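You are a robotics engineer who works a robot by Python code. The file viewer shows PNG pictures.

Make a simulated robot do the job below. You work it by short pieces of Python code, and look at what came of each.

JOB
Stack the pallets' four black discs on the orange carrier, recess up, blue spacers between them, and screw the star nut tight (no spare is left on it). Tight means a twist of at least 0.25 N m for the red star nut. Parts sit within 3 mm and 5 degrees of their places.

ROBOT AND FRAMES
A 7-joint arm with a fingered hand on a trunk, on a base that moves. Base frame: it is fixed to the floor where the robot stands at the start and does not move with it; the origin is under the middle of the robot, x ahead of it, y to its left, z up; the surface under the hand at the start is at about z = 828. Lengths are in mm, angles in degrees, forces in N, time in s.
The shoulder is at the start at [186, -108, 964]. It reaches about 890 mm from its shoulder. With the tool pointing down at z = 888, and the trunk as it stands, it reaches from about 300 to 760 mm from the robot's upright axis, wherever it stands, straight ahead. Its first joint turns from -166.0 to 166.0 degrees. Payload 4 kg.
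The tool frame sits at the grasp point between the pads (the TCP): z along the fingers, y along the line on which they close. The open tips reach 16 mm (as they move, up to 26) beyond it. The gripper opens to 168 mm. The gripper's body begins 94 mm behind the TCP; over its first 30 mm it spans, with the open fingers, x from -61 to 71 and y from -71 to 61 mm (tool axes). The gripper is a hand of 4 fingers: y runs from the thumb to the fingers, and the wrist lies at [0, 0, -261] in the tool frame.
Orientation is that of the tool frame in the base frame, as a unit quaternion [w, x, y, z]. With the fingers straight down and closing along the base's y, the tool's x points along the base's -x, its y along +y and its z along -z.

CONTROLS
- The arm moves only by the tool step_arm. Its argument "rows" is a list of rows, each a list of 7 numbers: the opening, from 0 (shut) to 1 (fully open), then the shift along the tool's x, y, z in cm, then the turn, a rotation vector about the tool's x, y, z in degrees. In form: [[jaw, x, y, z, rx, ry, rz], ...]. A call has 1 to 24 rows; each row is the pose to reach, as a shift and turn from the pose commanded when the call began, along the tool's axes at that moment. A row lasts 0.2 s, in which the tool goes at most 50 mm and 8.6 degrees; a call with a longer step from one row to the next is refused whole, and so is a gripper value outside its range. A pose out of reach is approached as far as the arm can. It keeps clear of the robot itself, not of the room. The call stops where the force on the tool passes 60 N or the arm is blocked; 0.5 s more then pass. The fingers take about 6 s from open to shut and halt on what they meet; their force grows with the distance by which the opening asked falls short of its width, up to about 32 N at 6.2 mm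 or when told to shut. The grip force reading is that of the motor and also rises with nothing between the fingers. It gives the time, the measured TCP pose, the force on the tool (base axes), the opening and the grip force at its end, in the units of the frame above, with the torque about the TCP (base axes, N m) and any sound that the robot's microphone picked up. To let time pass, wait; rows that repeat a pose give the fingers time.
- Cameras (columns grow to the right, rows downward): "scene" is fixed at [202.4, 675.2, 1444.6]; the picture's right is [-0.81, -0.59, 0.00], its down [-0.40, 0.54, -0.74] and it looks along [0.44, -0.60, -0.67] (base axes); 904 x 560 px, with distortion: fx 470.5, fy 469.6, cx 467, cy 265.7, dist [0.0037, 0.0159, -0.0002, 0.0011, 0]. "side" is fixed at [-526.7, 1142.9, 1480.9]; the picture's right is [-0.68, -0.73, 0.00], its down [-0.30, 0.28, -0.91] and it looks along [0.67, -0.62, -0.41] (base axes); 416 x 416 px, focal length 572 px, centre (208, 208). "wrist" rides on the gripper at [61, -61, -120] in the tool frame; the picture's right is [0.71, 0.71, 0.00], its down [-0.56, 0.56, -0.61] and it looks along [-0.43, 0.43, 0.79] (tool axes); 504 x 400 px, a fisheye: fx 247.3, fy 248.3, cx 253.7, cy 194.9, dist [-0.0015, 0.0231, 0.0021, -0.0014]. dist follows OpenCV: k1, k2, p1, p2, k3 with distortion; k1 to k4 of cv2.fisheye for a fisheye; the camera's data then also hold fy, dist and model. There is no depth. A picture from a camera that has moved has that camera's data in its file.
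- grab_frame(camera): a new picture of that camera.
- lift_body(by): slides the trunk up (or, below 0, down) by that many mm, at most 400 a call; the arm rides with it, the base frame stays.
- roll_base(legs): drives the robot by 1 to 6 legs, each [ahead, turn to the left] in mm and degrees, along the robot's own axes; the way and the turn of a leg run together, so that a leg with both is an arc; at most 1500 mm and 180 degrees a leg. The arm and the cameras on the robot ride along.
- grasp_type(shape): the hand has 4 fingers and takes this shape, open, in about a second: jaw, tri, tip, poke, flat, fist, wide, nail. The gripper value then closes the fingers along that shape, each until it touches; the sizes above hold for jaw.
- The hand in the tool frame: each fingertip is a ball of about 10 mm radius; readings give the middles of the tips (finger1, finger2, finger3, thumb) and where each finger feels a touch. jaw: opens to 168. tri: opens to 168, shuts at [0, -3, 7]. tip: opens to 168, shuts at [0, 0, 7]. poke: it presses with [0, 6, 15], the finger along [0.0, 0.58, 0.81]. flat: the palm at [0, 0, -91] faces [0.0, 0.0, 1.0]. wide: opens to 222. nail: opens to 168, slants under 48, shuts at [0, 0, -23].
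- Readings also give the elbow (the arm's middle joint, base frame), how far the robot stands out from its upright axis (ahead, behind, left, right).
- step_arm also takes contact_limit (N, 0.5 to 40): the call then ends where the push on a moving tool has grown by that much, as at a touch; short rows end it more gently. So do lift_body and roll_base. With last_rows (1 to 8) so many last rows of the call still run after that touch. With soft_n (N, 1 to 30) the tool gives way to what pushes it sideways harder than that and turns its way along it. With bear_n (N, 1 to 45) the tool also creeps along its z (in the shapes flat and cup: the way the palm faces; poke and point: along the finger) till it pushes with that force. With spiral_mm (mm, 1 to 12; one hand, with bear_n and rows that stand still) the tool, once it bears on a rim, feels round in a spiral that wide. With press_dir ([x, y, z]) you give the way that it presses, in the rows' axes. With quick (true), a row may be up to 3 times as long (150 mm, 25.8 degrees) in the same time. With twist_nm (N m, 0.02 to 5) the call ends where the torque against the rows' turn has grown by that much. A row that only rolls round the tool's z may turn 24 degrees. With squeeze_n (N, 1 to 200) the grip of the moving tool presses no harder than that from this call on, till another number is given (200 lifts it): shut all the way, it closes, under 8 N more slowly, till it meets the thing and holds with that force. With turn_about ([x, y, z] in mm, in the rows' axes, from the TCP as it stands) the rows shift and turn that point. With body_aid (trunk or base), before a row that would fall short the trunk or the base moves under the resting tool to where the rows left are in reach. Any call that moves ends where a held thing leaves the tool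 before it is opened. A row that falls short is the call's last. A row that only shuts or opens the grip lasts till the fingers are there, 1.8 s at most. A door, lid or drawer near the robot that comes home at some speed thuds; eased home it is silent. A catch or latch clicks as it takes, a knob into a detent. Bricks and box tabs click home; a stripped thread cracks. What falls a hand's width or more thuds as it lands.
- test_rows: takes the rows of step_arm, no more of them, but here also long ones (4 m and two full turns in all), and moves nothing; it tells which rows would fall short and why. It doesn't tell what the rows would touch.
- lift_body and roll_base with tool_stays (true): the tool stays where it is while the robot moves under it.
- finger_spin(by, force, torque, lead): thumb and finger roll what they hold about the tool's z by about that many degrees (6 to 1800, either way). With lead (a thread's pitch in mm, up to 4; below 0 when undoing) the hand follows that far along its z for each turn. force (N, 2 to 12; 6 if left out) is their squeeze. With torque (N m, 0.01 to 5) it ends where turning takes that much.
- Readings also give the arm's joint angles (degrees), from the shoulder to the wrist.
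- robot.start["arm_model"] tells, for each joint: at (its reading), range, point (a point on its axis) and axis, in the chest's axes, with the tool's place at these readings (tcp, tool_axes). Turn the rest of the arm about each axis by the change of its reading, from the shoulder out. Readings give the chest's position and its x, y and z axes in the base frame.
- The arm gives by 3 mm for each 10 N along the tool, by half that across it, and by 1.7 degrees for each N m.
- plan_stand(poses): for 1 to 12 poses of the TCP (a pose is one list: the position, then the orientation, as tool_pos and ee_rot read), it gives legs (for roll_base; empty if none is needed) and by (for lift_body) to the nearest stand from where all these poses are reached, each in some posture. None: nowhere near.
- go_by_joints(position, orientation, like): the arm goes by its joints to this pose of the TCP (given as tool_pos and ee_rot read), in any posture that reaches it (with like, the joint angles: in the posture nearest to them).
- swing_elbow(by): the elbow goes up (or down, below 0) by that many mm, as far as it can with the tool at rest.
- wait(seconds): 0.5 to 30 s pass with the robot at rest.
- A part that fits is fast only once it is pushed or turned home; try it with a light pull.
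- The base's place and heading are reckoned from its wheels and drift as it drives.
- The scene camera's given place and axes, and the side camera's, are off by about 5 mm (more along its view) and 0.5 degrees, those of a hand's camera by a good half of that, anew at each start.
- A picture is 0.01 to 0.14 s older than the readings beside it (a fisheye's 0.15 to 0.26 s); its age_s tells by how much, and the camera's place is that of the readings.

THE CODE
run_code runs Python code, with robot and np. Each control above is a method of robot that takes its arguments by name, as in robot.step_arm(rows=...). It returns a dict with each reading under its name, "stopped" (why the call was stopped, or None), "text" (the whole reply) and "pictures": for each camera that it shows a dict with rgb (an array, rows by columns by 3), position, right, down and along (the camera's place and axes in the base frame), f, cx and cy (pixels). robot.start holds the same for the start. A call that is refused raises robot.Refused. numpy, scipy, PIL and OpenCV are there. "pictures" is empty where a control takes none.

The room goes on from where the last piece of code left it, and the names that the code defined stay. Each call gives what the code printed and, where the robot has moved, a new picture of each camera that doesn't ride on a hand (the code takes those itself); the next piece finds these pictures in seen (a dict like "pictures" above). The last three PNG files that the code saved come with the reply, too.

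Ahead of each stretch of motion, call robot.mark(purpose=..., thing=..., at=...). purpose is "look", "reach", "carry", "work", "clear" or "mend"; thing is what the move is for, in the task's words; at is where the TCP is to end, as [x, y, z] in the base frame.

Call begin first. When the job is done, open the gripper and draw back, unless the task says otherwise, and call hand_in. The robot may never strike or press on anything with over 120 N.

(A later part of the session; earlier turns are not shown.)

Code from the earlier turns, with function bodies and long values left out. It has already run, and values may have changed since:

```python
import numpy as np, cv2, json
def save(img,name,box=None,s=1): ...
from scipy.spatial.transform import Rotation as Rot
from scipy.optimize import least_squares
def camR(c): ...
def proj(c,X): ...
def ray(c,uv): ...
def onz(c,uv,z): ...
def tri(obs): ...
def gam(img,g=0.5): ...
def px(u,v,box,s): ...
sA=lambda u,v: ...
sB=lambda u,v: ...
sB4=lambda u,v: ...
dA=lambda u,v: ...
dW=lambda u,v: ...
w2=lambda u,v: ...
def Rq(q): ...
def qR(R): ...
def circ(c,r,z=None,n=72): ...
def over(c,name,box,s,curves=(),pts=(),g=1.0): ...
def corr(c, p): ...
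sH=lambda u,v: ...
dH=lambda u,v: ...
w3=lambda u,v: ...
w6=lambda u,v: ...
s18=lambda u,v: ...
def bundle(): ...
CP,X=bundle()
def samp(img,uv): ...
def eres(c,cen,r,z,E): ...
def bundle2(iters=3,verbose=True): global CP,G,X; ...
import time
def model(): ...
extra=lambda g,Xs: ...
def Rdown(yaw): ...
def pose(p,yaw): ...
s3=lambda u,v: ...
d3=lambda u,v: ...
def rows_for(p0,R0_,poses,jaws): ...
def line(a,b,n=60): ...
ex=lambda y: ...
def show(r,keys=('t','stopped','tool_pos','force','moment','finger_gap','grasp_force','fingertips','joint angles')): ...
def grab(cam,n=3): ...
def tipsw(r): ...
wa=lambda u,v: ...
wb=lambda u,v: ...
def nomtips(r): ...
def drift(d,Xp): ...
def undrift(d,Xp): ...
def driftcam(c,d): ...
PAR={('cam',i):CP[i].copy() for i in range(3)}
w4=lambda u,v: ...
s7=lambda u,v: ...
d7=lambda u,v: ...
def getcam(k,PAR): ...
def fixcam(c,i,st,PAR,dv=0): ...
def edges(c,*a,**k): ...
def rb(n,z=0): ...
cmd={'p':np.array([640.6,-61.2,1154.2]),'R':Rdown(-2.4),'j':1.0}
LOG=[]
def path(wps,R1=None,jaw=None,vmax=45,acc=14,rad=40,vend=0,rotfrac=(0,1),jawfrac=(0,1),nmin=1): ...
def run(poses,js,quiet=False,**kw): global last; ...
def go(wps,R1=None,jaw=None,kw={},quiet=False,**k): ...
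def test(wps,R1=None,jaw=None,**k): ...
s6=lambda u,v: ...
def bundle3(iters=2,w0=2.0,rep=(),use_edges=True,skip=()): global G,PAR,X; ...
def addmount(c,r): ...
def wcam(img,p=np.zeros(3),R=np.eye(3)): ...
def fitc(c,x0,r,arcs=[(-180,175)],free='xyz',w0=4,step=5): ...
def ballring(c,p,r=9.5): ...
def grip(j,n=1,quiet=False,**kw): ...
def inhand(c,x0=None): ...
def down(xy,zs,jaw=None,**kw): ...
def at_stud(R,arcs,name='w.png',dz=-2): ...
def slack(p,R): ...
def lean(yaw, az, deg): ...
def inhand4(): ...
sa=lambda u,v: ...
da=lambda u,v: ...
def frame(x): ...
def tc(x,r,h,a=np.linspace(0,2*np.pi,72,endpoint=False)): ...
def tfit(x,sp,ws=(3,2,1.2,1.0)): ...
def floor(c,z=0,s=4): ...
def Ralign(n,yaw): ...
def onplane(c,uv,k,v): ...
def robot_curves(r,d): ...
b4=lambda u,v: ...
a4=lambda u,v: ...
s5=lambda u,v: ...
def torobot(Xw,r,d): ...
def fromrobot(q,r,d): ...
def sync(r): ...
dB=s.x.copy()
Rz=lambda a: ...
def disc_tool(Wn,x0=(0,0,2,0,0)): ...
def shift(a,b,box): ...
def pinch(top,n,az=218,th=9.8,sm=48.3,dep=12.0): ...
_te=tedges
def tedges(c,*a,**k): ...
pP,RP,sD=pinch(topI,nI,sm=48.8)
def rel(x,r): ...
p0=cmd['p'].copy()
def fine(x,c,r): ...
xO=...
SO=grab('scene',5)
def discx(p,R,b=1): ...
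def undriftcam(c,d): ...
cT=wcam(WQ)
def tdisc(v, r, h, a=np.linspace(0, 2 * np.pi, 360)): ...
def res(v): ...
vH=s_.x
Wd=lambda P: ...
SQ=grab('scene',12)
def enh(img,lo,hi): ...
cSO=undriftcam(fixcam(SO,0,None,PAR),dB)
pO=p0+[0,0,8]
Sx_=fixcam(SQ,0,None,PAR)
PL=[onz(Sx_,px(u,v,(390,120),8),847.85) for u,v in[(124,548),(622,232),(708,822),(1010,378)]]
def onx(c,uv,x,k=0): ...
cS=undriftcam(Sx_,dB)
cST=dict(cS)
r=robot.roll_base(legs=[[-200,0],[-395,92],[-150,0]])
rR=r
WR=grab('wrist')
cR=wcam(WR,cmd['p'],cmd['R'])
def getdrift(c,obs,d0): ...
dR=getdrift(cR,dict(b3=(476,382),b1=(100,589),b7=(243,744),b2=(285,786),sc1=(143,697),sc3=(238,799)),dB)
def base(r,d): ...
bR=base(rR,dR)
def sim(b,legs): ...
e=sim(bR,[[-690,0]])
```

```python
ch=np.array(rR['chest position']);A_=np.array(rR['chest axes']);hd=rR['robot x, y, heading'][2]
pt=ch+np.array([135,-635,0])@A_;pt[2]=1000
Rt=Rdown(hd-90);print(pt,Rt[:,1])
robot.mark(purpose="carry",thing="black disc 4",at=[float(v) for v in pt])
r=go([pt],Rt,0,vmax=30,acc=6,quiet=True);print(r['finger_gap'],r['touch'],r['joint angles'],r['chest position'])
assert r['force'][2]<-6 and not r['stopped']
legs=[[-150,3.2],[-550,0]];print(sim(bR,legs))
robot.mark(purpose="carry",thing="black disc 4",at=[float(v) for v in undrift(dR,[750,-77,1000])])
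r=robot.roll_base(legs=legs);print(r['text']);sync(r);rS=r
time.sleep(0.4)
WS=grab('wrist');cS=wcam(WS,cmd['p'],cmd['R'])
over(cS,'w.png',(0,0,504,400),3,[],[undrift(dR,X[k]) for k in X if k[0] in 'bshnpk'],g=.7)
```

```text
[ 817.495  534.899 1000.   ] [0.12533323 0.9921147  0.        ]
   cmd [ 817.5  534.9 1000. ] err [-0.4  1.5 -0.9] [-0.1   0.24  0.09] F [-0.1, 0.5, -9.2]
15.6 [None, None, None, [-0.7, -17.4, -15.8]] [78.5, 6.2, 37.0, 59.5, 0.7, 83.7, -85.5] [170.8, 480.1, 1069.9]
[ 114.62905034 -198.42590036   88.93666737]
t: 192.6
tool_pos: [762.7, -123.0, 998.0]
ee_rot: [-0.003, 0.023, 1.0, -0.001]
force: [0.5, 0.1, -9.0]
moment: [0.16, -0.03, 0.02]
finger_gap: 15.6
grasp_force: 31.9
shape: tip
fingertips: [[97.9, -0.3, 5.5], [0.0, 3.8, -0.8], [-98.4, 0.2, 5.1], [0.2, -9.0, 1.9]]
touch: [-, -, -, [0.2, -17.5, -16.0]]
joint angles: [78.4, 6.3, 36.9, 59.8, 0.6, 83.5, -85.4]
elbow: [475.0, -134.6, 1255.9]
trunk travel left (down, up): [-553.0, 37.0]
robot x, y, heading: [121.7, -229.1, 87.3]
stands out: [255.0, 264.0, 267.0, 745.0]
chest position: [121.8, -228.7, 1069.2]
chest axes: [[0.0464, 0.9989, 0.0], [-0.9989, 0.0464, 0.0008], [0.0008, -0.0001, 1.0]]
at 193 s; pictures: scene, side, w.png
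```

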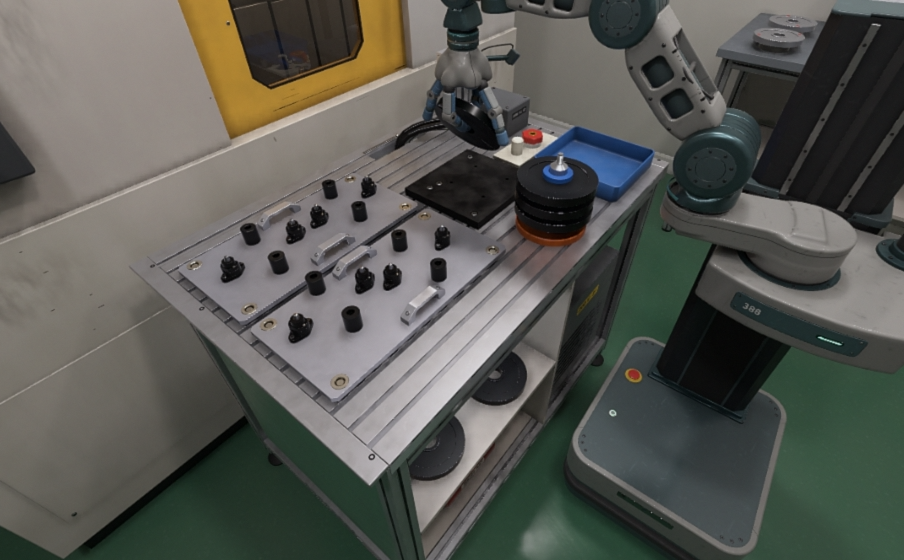

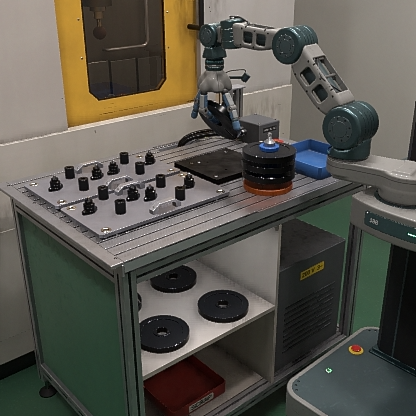

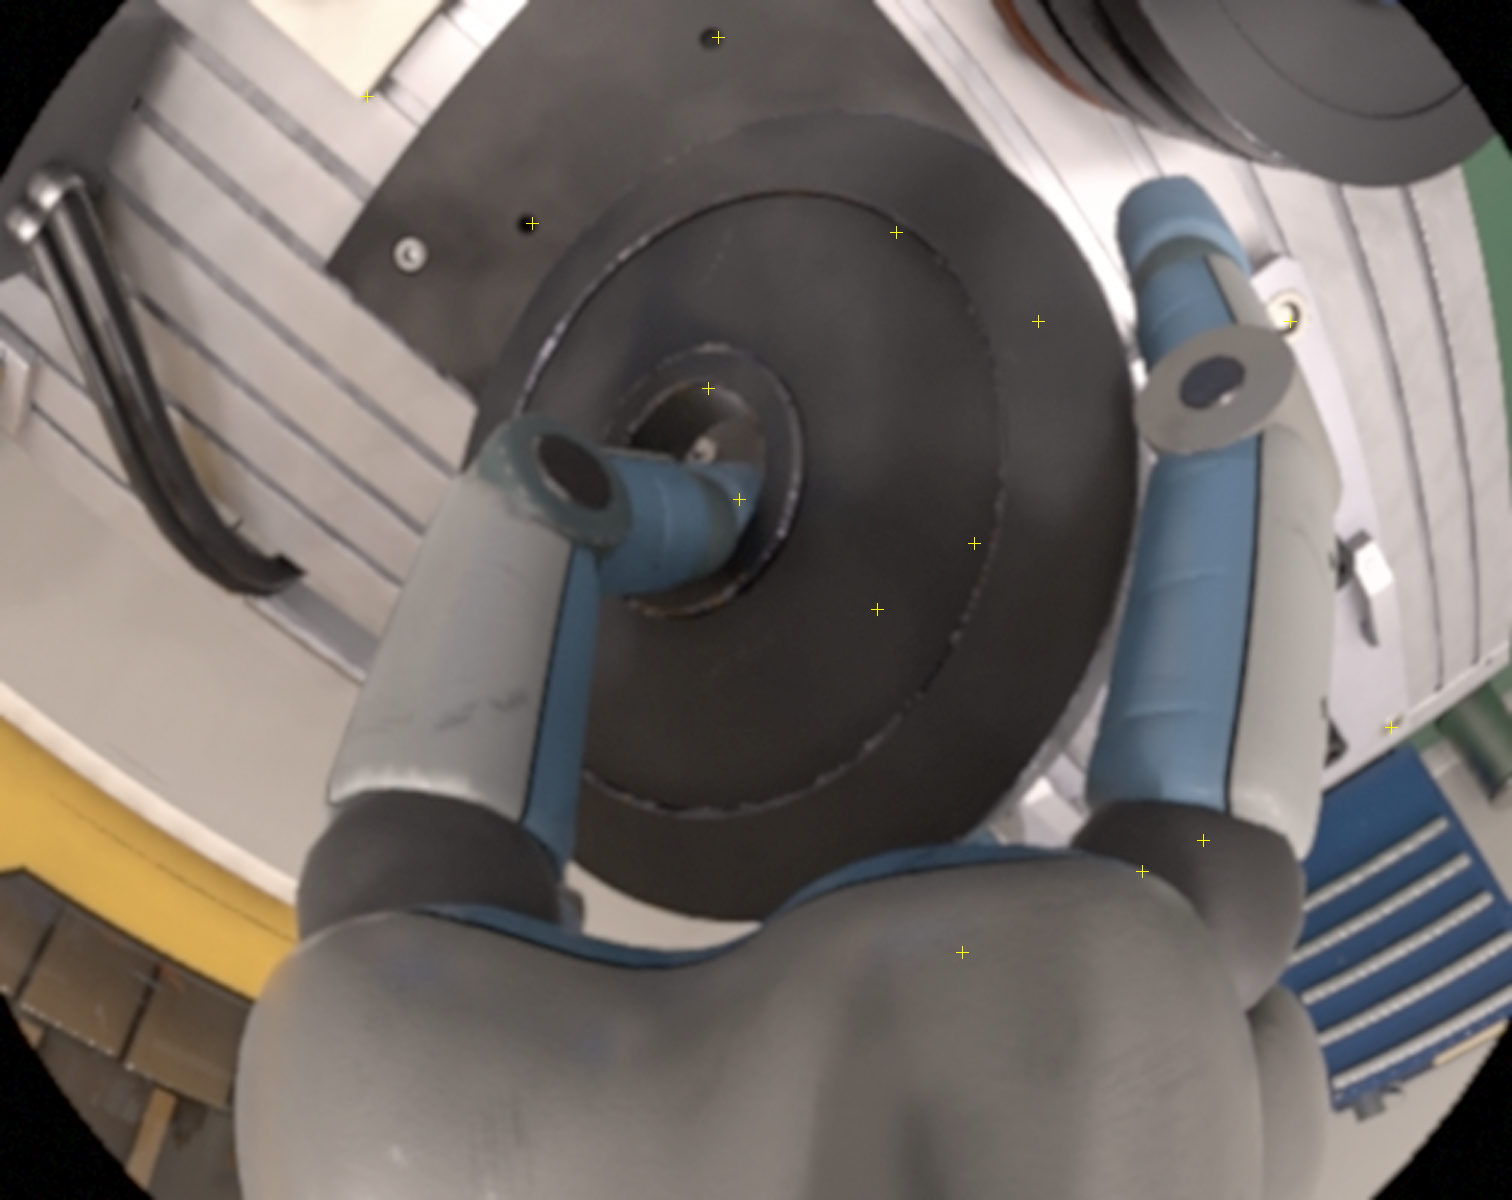

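```python
cmd['p'][2]=1000.;cmd['R']=Rdown(87.3-90)
cS=wcam(WS,cmd['p'],cmd['R'])
X['sc4']=np.array([826.8,-196.5,846.8]);X['sc5']=np.array([813.4,-54.8,846.8])
obsS=dict(h2=(709,38),h4=(526,224),b1=(1283,316),b3=(1395,722),sc4=(410,255),sc5=(701,449),k1=(363,100))
dS=getdrift(cS,obsS,dR);print(base(rS,dS),drift(dS,cmd['p']))
def pnp(img,obs,d):
    def f(v):
        c=wcam(img,cmd['p']+v[:3],Rot.from_rotvec(v[3:],degrees=True).as_matrix()@cmd['R'])
        return np.r_[np.concatenate([proj(c,undrift(d,X[k]))[0]-w3(*uv) for k,uv in obs.items()]),v[3:]/.5*.4]
    s=least_squares(f,np.zeros(6));print('pnp',s.x.round(2),s.fun.round(1));return s.x
pnp(WS,obsS,dS)
SS=grab('scene',6);cSS=undriftcam(fixcam(SS,0,None,PAR),dS)
Wt=lambda P:cmd['p']+np.array(P)@cmd['R'].T
over(cSS,'s.png',(400,60,560,240),7,[Wt(tdisc(vH,80,0)[::5]),Wt(tdisc(vH,80,18.5)[::5])],[Wt(t) for t in rS['fingertips']],g=.55)
```

```text
[-14.76  43.2    2.46] [ 0.1  0.2  0.5  0.3  0.8 -0.4 -0.8 -0.5 -0.1 -0.2 -0.8 -0.   0.1  0.2]
[ 117.21351706 -206.20763773   89.75895823] [ 753.07120371  -72.70403357 1000.        ]
pnp [ 0.9   0.7  -0.11 -0.23  0.33 -0.01] [ 0.1  0.2  0.5  0.2  0.7 -0.5 -0.4 -0.1 -0.2 -0.3 -0.9  0.1  0.2  0.2 -0.2  0.3 -0. ]
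at 193 s; pictures: s.png
```

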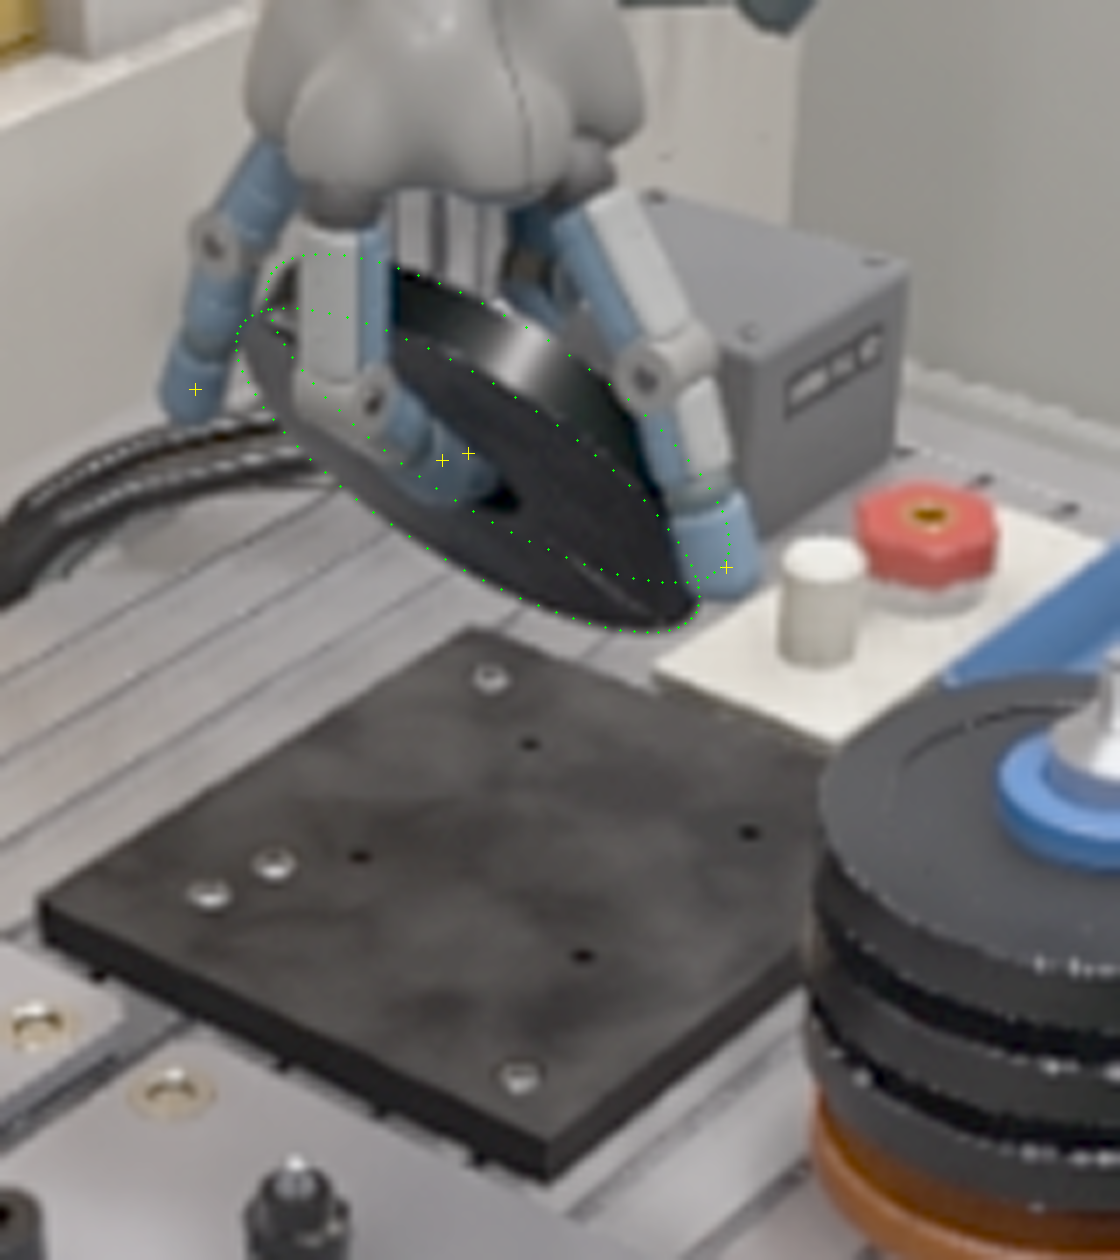

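```python
seen_=set()
for p_,R_,r_ in LOG:
    key=str(r_['fingertips'])+str(r_.get('touch') is None)
    if key in seen_: continue
    seen_.add(key);print(r_['t'],r_['shape'],r_['finger_gap'],r_['grasp_force'],r_['fingertips'],r_.get('touch'))
save(gam(SS['rgb'],.5),'s.png',(430,95,490,145),20)
```

```text
12.1 jaw 167.7 0.0 [[93.5, 0.2, 7.0], [0.7, 92.7, 6.7], [-93.6, -0.6, 7.1], [-0.2, -93.0, 7.1]] None
14.4 jaw 159.5 31.6 [[86.6, 0.0, 8.6], [0.4, 87.2, 8.2], [-86.7, -0.8, 8.5], [-0.1, -87.2, 7.3]] [[80.3, 0.1, 0.7], [0.1, 79.7, 2.1], [-79.2, -0.3, 2.1], [-0.2, -80.1, 1.3]]
16.0 jaw 159.5 32.1 [[86.6, 0.0, 8.6], [0.4, 87.2, 8.2], [-86.7, -0.8, 8.5], [-0.8, -86.8, 8.0]] [[80.6, 0.5, 1.6], [-0.3, 80.7, 2.4], [-80.0, -0.3, 2.3], [0.5, -79.5, 1.8]]
23.9 jaw 158.0 32.3 [[86.6, 0.0, 8.6], [0.4, 87.2, 8.2], [-86.7, -0.8, 8.5], [0.8, -86.1, 7.0]] [[80.7, 0.4, 1.9], [-0.1, 79.5, 3.0], [-80.2, 0.3, 2.3], [0.6, -79.7, 0.8]]
26.7 jaw 167.7 0.1 [[93.7, -0.2, 7.3], [-0.1, 92.6, 6.8], [-93.1, 0.8, 6.7], [0.5, -94.0, 7.1]] None
30.4 jaw 71.0 0.0 [[42.9, -0.2, 6.4], [-0.1, 42.9, 5.2], [-42.1, 0.1, 4.8], [0.9, -42.8, 7.4]] None
31.8 jaw 77.1 0.0 [[48.4, 0.3, 6.9], [0.1, 47.8, 5.5], [-47.8, -0.2, 6.7], [0.4, -47.7, 6.8]] None
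33.4 jaw 51.3 11.6 [[34.5, -0.5, 6.2], [-0.3, 35.3, 6.0], [-35.5, -0.3, 5.5], [0.6, -32.8, 5.8]] [[28.1, 0.0, 5.4], [-0.1, 30.0, 5.8], [-28.5, 0.6, 6.3], [0.5, -26.0, 6.1]]
43.0 jaw 50.5 12.0 [[34.5, -0.5, 6.2], [-0.4, 37.6, 5.9], [-35.5, -0.3, 5.5], [-0.1, -33.3, 7.3]] [[28.3, 0.5, 5.9], [-0.4, 30.5, 6.1], [-27.5, 0.3, 6.0], [0.1, -25.7, 7.1]]
44.1 jaw 80.4 0.2 [[50.0, -0.4, 6.9], [0.5, 51.6, 6.0], [-49.9, 0.4, 6.5], [-0.2, -50.6, 7.1]] None
48.2 jaw 168.0 0.1 [[92.9, 0.1, 6.9], [-0.2, 93.3, 6.9], [-93.9, -0.2, 7.7], [0.4, -93.8, 6.5]] None
50.8 jaw 160.0 31.7 [[87.5, 0.7, 7.8], [0.0, 88.0, 7.6], [-87.1, -0.4, 7.6], [0.1, -86.5, 7.9]] [[79.9, -0.5, -0.2], [-0.1, 80.7, 0.8], [-80.7, 0.0, 0.2], [-0.3, -78.8, -0.2]]
61.8 jaw 166.9 0.0 [[91.6, 0.5, 8.3], [0.2, 91.3, 7.7], [-91.9, -0.7, 7.6], [0.0, -90.9, 8.3]] [[80.6, -1.0, 0.8], None, None, [-0.1, -79.9, 0.4]]
65.5 jaw 78.5 0.1 [[46.9, 0.1, 6.1], [0.6, 47.6, 6.5], [-47.1, 0.1, 5.7], [0.1, -47.7, 5.7]] None
66.8 jaw 71.5 0.1 [[44.9, -0.3, 7.3], [-0.1, 45.3, 7.0], [-45.2, -0.4, 7.5], [-0.3, -46.5, 6.8]] None
68.3 jaw 52.0 12.0 [[35.0, 0.1, 6.7], [-0.1, 36.3, 6.0], [-34.6, 0.4, 6.2], [0.4, -33.6, 6.1]] [[28.6, 0.4, 6.6], [-1.0, 28.0, 5.9], [-27.5, -1.3, 6.0], [1.6, -26.1, 6.3]]
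76.0 jaw 52.0 11.8 [[35.5, 0.3, 6.5], [-0.1, 36.3, 6.0], [-34.6, 0.4, 6.2], [0.4, -33.6, 6.1]] [[28.2, 0.3, 7.2], [-1.0, 29.0, 5.5], [-27.8, -0.5, 6.3], [-0.5, -27.9, 7.1]]
77.3 jaw 72.2 0.1 [[43.6, -0.5, 5.9], [0.1, 43.1, 6.1], [-42.5, 0.3, 6.8], [0.0, -45.0, 5.7]] None
81.3 jaw 167.4 0.0 [[93.0, 0.2, 6.8], [0.0, 93.6, 7.0], [-93.4, 0.7, 6.9], [-0.1, -92.2, 7.3]] None
83.8 jaw 160.1 31.9 [[86.9, -0.4, 8.5], [0.0, 87.0, 8.2], [-87.5, 0.0, 9.1], [-0.6, -87.3, 7.2]] [[79.9, 0.0, -0.7], [0.0, 80.8, -1.2], [-80.0, 0.5, 0.1], [-0.4, -79.5, -1.7]]
94.0 jaw 167.7 0.0 [[90.4, 0.2, 8.7], [-0.1, 91.3, 8.1], [-91.8, -0.1, 7.5], [-0.6, -92.0, 7.4]] [[79.8, 0.5, -1.0], [0.6, 78.9, -1.1], None, [0.0, -80.7, -1.0]]
97.8 jaw 77.7 0.1 [[48.9, -0.5, 7.2], [0.0, 48.3, 7.3], [-47.4, 0.7, 6.6], [0.1, -47.8, 5.9]] None
100.2 jaw 72.2 0.0 [[46.2, -0.1, 6.8], [0.2, 44.8, 7.3], [-45.9, -0.5, 6.6], [-0.2, -45.5, 6.4]] [None, None, [-48.5, -1.9, 18.3], None]
102.0 jaw 53.7 11.7 [[34.1, 0.1, 5.5], [0.2, 34.9, 5.7], [-35.1, 0.3, 5.9], [-0.9, -33.9, 5.8]] [[27.7, 0.1, 6.4], [0.2, 30.4, 8.1], [-29.2, -1.2, 7.2], [0.3, -27.9, 6.5]]
110.9 jaw 53.8 11.6 [[34.1, 0.1, 5.5], [0.2, 34.9, 5.7], [-35.1, 0.3, 5.9], [-0.3, -35.2, 6.2]] [[27.4, -0.4, 6.0], [-0.1, 28.7, 5.8], [-28.7, -0.2, 6.1], [-0.3, -27.8, 6.3]]
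111.9 jaw 73.0 0.1 [[45.0, 0.2, 6.2], [-0.2, 45.0, 6.7], [-45.0, 0.1, 6.0], [0.3, -44.4, 6.0]] None
116.3 jaw 167.0 0.0 [[92.9, -0.2, 6.1], [0.1, 94.0, 7.8], [-93.8, -0.4, 6.2], [0.1, -93.7, 6.1]] None
117.6 jaw 167.1 0.0 [[94.5, 0.6, 6.2], [0.1, 94.0, 7.8], [-93.8, -0.4, 6.2], [0.1, -93.7, 6.1]] [[81.6, 0.0, -8.3], None, None, None]
119.0 jaw 161.2 31.5 [[91.3, -0.1, 7.9], [-0.5, 86.6, 7.6], [-85.0, 0.6, 8.4], [-0.9, -87.3, 7.5]] [[80.8, -0.6, -6.1], [-0.2, 79.6, 1.6], [-77.8, 0.3, 0.7], [-0.2, -79.6, -6.4]]
120.6 jaw 32.4 0.0 [[21.9, 0.7, 5.6], [0.5, 23.3, 5.6], [-21.7, 0.4, 6.1], [0.2, -27.2, 7.4]] None
124.8 wide 182.4 0.0 [[94.8, -0.2, 5.3], [0.2, 96.3, 5.6], [-97.3, -0.2, 5.0], [0.4, -98.9, 2.8]] None
135.9 wide 201.6 0.1 [[109.4, 0.1, -4.3], [0.2, 108.6, -2.1], [-108.8, 0.9, -3.7], [0.4, -109.0, -3.7]] None
144.5 wide 162.4 0.0 [[94.3, 0.2, 5.3], [0.1, 95.2, 5.3], [-93.7, -0.3, 5.1], [-0.9, -97.3, 4.3]] None
146.9 wide 175.7 0.0 [[97.5, -0.5, 4.3], [0.0, 97.1, 5.0], [-96.5, 0.3, 5.5], [0.3, -96.6, 5.1]] None
149.4 wide 162.3 31.7 [[89.1, 0.9, 7.1], [0.9, 88.0, 8.0], [-86.5, -0.3, 8.2], [0.3, -87.8, 7.4]] [[81.0, 0.3, -4.8], [-0.5, 79.4, -4.0], [-78.5, 0.9, -5.3], [0.4, -80.2, -4.7]]
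153.0 wide 161.9 32.6 [[89.1, 0.9, 7.1], [0.9, 88.0, 8.0], [-85.6, -0.1, 7.9], [0.3, -87.8, 7.4]] [[81.0, 0.6, -1.1], [-0.3, 80.2, -2.1], [-77.7, 0.4, -3.1], [-0.2, -80.3, -1.6]]
154.1 wide 161.4 31.9 [[89.1, 0.9, 7.1], [0.9, 88.0, 8.0], [-85.6, -0.1, 7.9], [0.3, -88.4, 6.8]] [[81.6, -0.4, -1.6], [0.3, 79.9, -2.0], [-78.6, 0.6, -2.9], [-0.4, -80.6, -3.2]]
155.5 wide 184.9 0.1 [[102.2, -0.1, 2.5], [0.1, 101.5, 2.0], [-101.4, 0.5, 2.6], [0.5, -100.4, 2.4]] None
157.0 wide 185.6 0.0 [[100.5, 0.8, 2.3], [0.1, 101.5, 2.0], [-101.4, 0.5, 2.6], [0.5, -100.4, 2.4]] None
161.8 tip 74.0 0.1 [[124.3, -0.2, -12.1], [-0.2, 46.6, 7.2], [-124.0, -0.5, -12.9], [0.0, -47.4, 6.8]] None
166.2 tip 58.3 32.3 [[99.5, -0.3, 5.4], [-0.7, 37.8, 5.1], [-98.4, 0.2, 5.1], [-0.1, -36.1, 5.8]] [None, [0.0, 32.5, 5.4], None, [-0.1, -29.7, 4.9]]
167.3 tip 58.5 32.2 [[97.9, -0.3, 5.5], [-0.7, 37.8, 5.1], [-98.4, 0.2, 5.1], [-0.1, -36.1, 5.8]] [None, [0.3, 31.7, 4.4], None, [0.6, -31.4, 5.2]]
178.1 tip 15.7 32.2 [[97.9, -0.3, 5.5], [0.0, 3.8, -0.8], [-98.4, 0.2, 5.1], [0.2, -9.0, 1.9]] [None, None, None, [0.4, -17.4, -16.5]]
at 193 s; pictures: s.png
```

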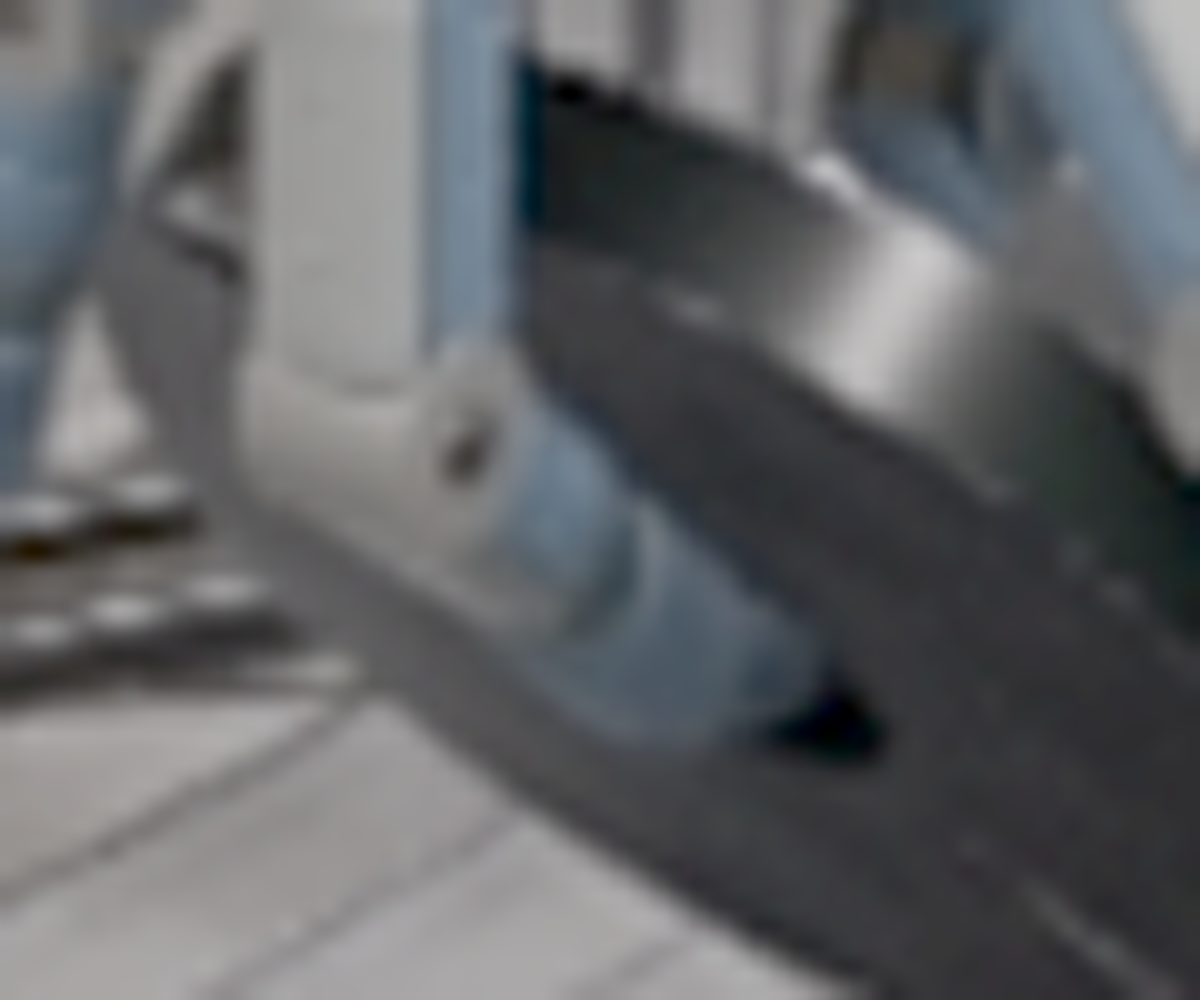

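```python
from scipy.optimize import brentq
T4=18.5;ZP=847.85
def lay(g,dt,beta,rf=8.,st=9.):
    lam=np.radians(35.6-0.177*g);th=np.array([-10-g/2,-6.5]);fb=np.array([10+g/2,-6.5]);dl=np.array([np.sin(lam),np.cos(lam)])  # (y, up)
    def P(al,s,d): return th+(s-st)*np.array([np.cos(al),np.sin(al)])+(d-dt)*np.array([np.sin(al),-np.cos(al)])
    def f(al):
        v=P(al,80,T4)-fb;t=v@dl
        return (np.linalg.norm(v) if t<0 else v@np.array([-dl[1],dl[0]]))-rf
    b=np.radians(beta);al=b
    for a in np.radians(np.arange(70,beta,-.05)):
        if f(a)<=0: al=a;break
    e=P(al,-80,T4);M=np.array([[np.cos(b),np.sin(b)],[-np.sin(b),np.cos(b)]])
    tcp=-M@e
    return tcp,np.degrees(al),tcp+M@fb,tcp+M@th
plan=[(0,14,0),(5,13.5,.7),(10,13,1.4),(14,13,2),(18,12.5,2.7),(22,12,3.4),(26,12,4.1),(30,12,4.8),(34,12,5.5),(38,11.5,6.2),(42,11,6.9),(45.5,11,7.5),(49,10.5,8.1),(52.5,10,8.6),(56,9,9),(59.5,7.5,9),(63,6,8.6)]
for g_,dt_,b_ in plan:
    t_,al,fb,th=lay(g_,dt_,b_);print(g_,dt_,b_,'tcp',t_.round(1),'alpha',round(al,1),'theta',round(al-b_,1),'finger',fb.round(1),'thumb',th.round(1))
RL0=cmd['R'].copy();sL=RL0[:,1].copy()
E0=undrift(dS,[754.5,14.1,ZP])-148*sL;print(E0,cmd['p'],(cmd['p']-E0)@sL,(cmd['p']-E0)@RL0[:,0])
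def Rlean(R0_,beta): return R0_@Rot.from_euler('x',beta,degrees=True).as_matrix()
print(Rlean(RL0,10))
def laypose(g_,dt_,b_):
    t_=lay(g_,dt_,b_)[0];return E0+t_[0]*sL+[0,0,t_[1]],Rlean(RL0,b_)
ps=[laypose(*q_) for q_ in plan]
print(robot.test_rows(rows=rows_for(cmd['p'],cmd['R'],ps,[q_[0]/168 for q_ in plan]))['text'])
```

```text
0 14 0 tcp [62.1 78.8] alpha 51.4 theta 51.4 finger [72.1 72.3] thumb [52.1 72.3]
5 13.5 0.7 tcp [67.9 76.3] alpha 49.2 theta 48.5 finger [80.3 69.6] thumb [55.3 69.9]
10 13 1.4 tcp [73.7 73.4] alpha 46.9 theta 45.5 finger [88.5 66.6] thumb [58.5 67.3]
14 13 2 tcp [79.1 70.1] alpha 44.6 theta 42.6 finger [95.8 63. ] thumb [61.8 64.2]
18 12.5 2.7 tcp [83.7 67.3] alpha 42.7 theta 40.0 finger [102.3  60. ] thumb [64.4 61.7]
22 12 3.4 tcp [88.3 64.2] alpha 40.6 theta 37.2 finger [108.9  56.5] thumb [67. 59.]
26 12 4.1 tcp [93.6 59.9] alpha 38.1 theta 34.0 finger [116.1  51.8] thumb [70.2 55.1]
30 12 4.8 tcp [98.8 55.2] alpha 35.4 theta 30.6 finger [123.2  46.7] thumb [73.3 50.8]
34 12 5.5 tcp [103.8  50.1] alpha 32.5 theta 27.0 finger [130.1  41. ] thumb [76.3 46.2]
38 11.5 6.2 tcp [108.2  45.5] alpha 29.9 theta 23.7 finger [136.3  35.9] thumb [78.7 42.2]
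42 11 6.9 tcp [112.5  40.4] alpha 27.1 theta 20.2 finger [142.5  30.3] thumb [81.  37.7]
45.5 11 7.5 tcp [116.6  34.5] alpha 23.9 theta 16.4 finger [148.2  23.8] thumb [83.3 32.3]
49 10.5 8.1 tcp [120.1  29.2] alpha 21.0 theta 12.9 finger [153.3  17.9] thumb [85.  27.6]
52.5 10 8.6 tcp [123.4  23.4] alpha 17.7 theta 9.1 finger [158.2  11.6] thumb [86.6 22.4]
56 9 9 tcp [126.3  18.2] alpha 14.3 theta 5.3 finger [162.8   5.8] thumb [87.7 17.7]
59.5 7.5 9 tcp [128.9  13.6] alpha 10.6 theta 1.6 finger [167.2   1. ] thumb [88.7 13.4]
63 6 8.6 tcp [131.   12.7] alpha 8.6 theta 0.0 finger [171.1   0.1] thumb [89.  12.5]
[ 760.879944   -184.17289688  847.85      ] [ 762.7 -123.  1000. ] 61.19072369327338 1.0636025389940054
[[-0.99888987  0.0463908  -0.00817995]
 [ 0.04710645  0.98371449 -0.17345541]
 [ 0.         -0.17364818 -0.98480775]]
every row is in reach
fingertips at the last pose, as now bent (base frame): [[670.0, -49.0, 855.0], [767.0, -49.0, 860.0], [865.0, -58.0, 854.0], [766.0, -62.0, 859.0]]
at 193 s; pictures: scene, side
```

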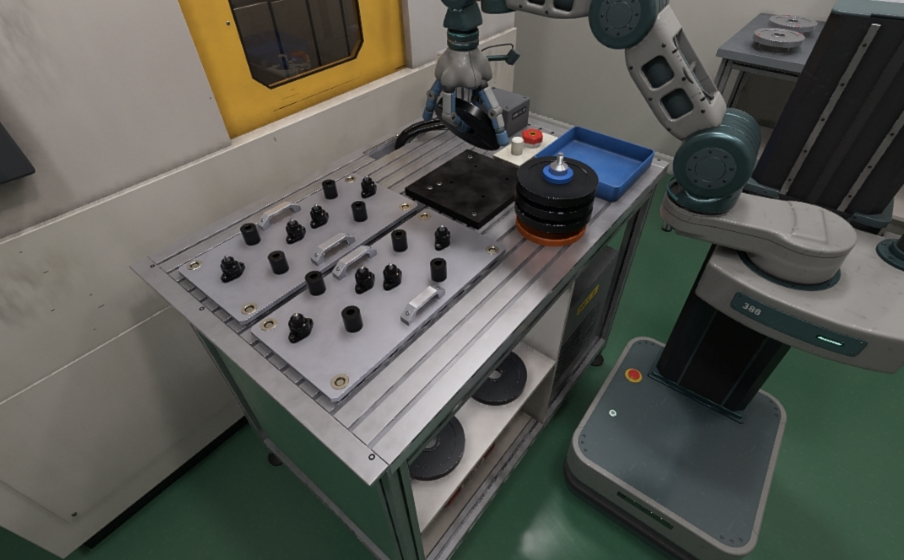

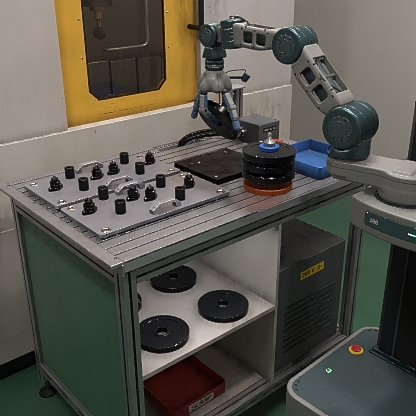

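```python
xy=(E0+59.5*sL)[:2]
robot.mark(purpose="mend",thing="black disc 4",at=[float(v) for v in laypose(*plan[-1])[0]])
r=go([np.r_[xy,931]],None,0,vmax=25,acc=8,quiet=True)
r=down(xy,[928,926,924.5,923,921.5,920,918.5],0,contact_limit=3)
time.sleep(.4)
WT=grab('wrist');cT=wcam(WT);ST=grab('scene',5);cST=undriftcam(fixcam(ST,0,None,PAR),dS)
over(cT,'w.png',(0,0,504,400),2,[tdisc(vH,80,0)[::5],tdisc(vH,17.9,0)[::10]],g=.6)
over(cST,'s.png',(390,90,560,250),7,[Wt(tdisc(vH,80,0)[::5]),Wt(tdisc(vH,80,18.5)[::5])],[Wt(t) for t in r['fingertips']]+[E0],g=.5)
```

```text
cmd [ 763.7 -124.7  931. ] err [-0.2 -0.2 -1.1] [-0.11  0.35  0.06] F [-0.6, -0.2, -9.1]
STOPPED stopped in row 7: the force on the tool changed by as much as was asked; the commanded pose now lies on the row's line, as far along as the tool got
t: 196.8
tool_pos: [763.8, -124.8, 919.7]
ee_rot: [-0.003, 0.023, 1.0, -0.002]
force: [-0.2, 0.4, -7.2]
moment: [0.07, 0.03, 0.03]
finger_gap: 15.5
grasp_force: 31.9
fingertips: [[97.9, -0.3, 5.5], [0.0, 3.8, -0.8], [-98.4, 0.2, 5.1], [0.2, -9.0, 1.9]]
touch: [-, [0.6, 37.0, -53.9], -, [-0.3, -16.4, -17.1]]
joint angles: [77.5, 7.7, 39.9, 70.7, 0.6, 69.7, -85.9]
elbow: [485.7, -133.0, 1245.8]
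joints allow a turn about the tool's z of: [260.0, -90.0]
chest position: [121.6, -228.3, 1069.2]
stopped in row 7: the force on the tool changed by as much as was asked; the commanded pose now lies on the row's line, as far along as the tool got
   cmd [ 763.8 -124.8  919.7] err [0. 0. 0.] [-0.22  0.35  0.06] F [-0.2, 0.4, -7.2]
at 197 s; pictures: scene, side, w.png, s.png
```

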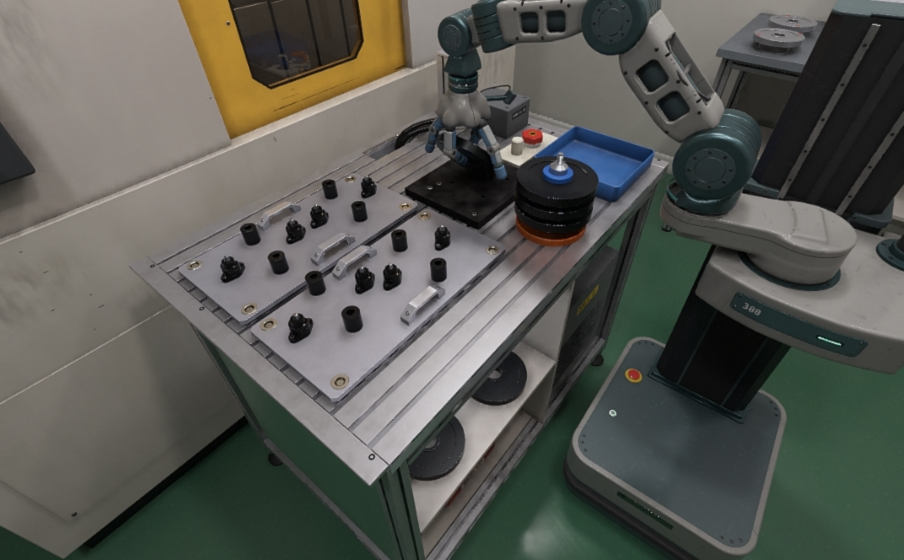

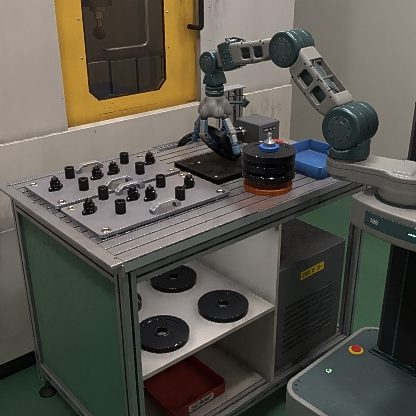

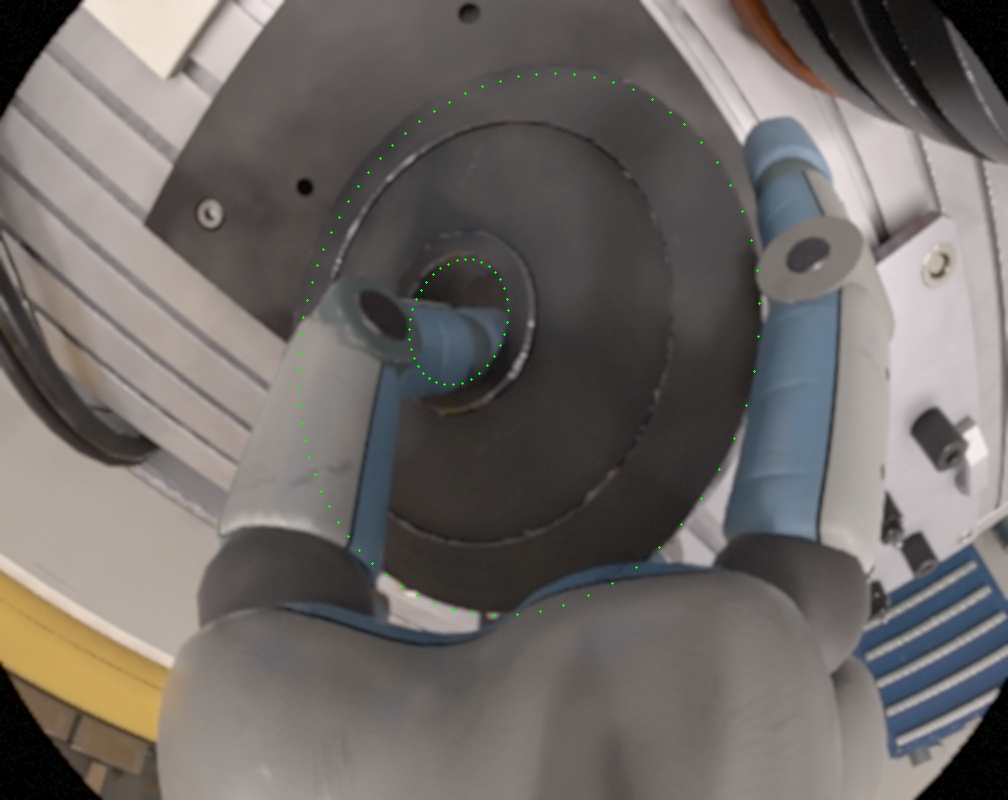

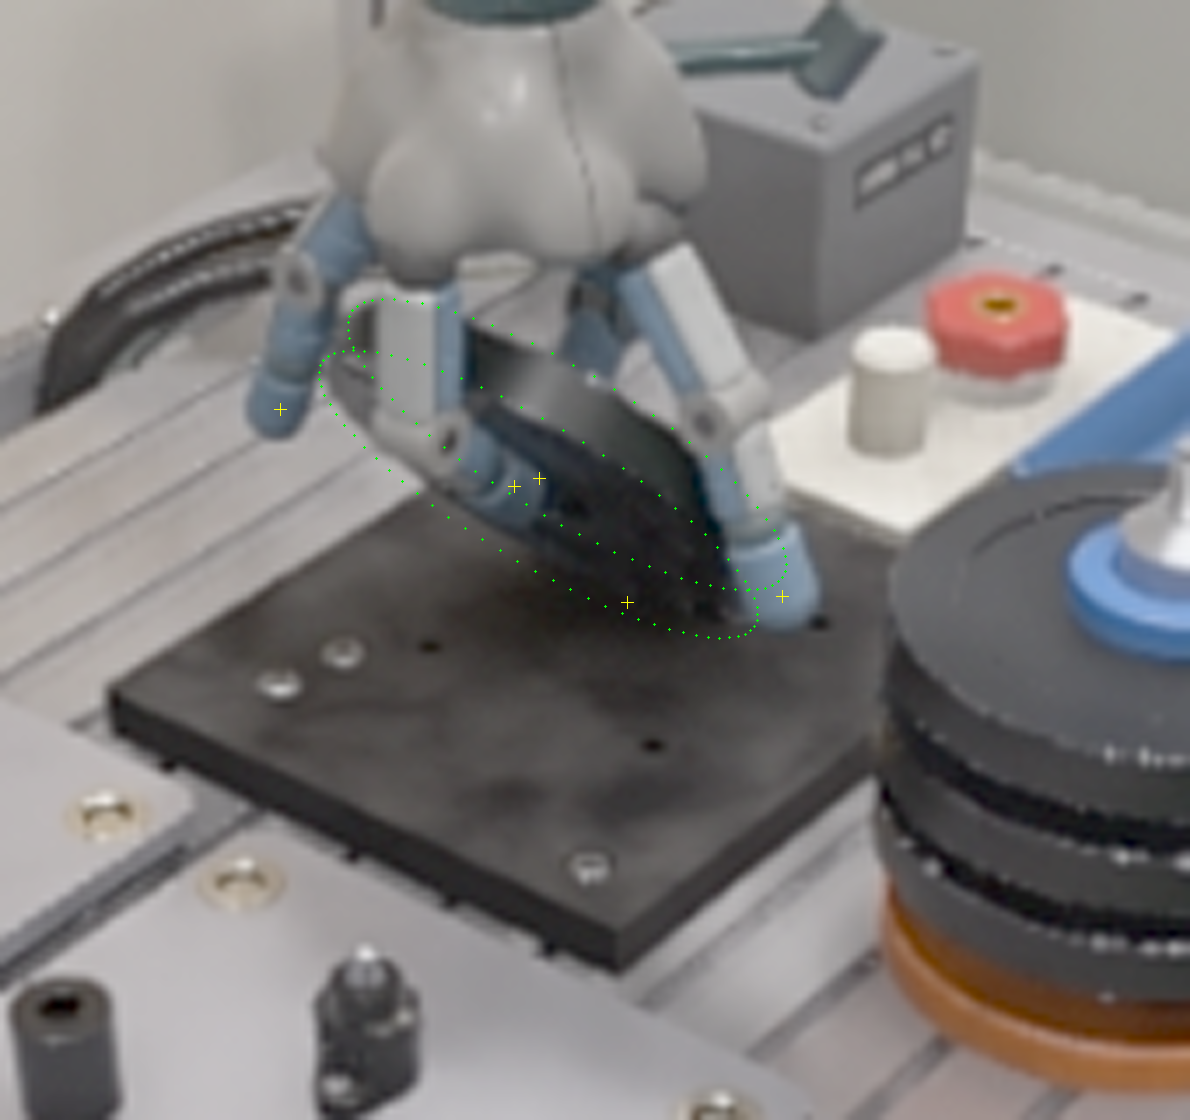

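```python
ps=[(E0+63*sL+[0,0,72.3],Rlean(RL0,.4)),(E0+69*sL+[0,0,72],Rlean(RL0,1)),(E0+74*sL+[0,0,71.5],Rlean(RL0,1.5))]+[laypose(*q_) for q_ in plan[3:7]]
js=[5/168,9/168,12/168]+[q_[0]/168 for q_ in plan[3:7]]
r=run(ps,js)
time.sleep(.4)
def laydisc(theta):
    t=np.radians(theta);n=np.array([0,0,np.cos(t)])-sL*np.sin(t);s=sL*np.cos(t)+[0,0,np.sin(t)]
    return np.r_[E0+80*s+T4*n,n[0]/n[2],n[1]/n[2]]
WU=grab('wrist');cU=wcam(WU,cmd['p'],cmd['R']);SU=grab('scene',5);cSU=undriftcam(fixcam(SU,0,None,PAR),dS)
xU=laydisc(34)
over(cU,'w.png',(0,0,504,400),3,[tc(xU,80,0),tc(xU,17.9,0),tc(xU,60.5,0)],g=.6)
over(cSU,'s.png',(380,100,550,260),7,[tc(xU,80,0),tc(xU,80,T4)],[Wt(t) for t in r['fingertips']]+[E0],g=.5)
```

```text
t: 198.6
tool_pos: [763.3, -90.9, 904.8]
ee_rot: [-0.002, 0.023, 0.999, -0.039]
force: [0.4, -0.5, -5.5]
moment: [-0.12, 0.01, -0.01]
finger_gap: 28.0
grasp_force: 0.0
fingertips: [[97.9, -0.3, 5.5], [0.5, 11.1, 0.3], [-98.4, 0.2, 5.1], [-0.6, -16.5, 3.2]]
touch: [-, [1.1, 39.3, -40.6], -, [-0.6, -14.0, -7.0]]
joint angles: [74.3, 4.0, 42.8, 68.9, 11.9, 69.0, -89.4]
elbow: [487.3, -100.5, 1233.7]
joints allow a turn about the tool's z of: [320.0, -90.0]
chest position: [121.3, -228.3, 1069.2]
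   cmd [765.3 -90.7 907.8] err [-2.  -0.2 -3. ] [-0.37  0.14  0.06] F [0.4, -0.5, -5.5]
at 199 s; pictures: scene, side, w.png, s.png
```

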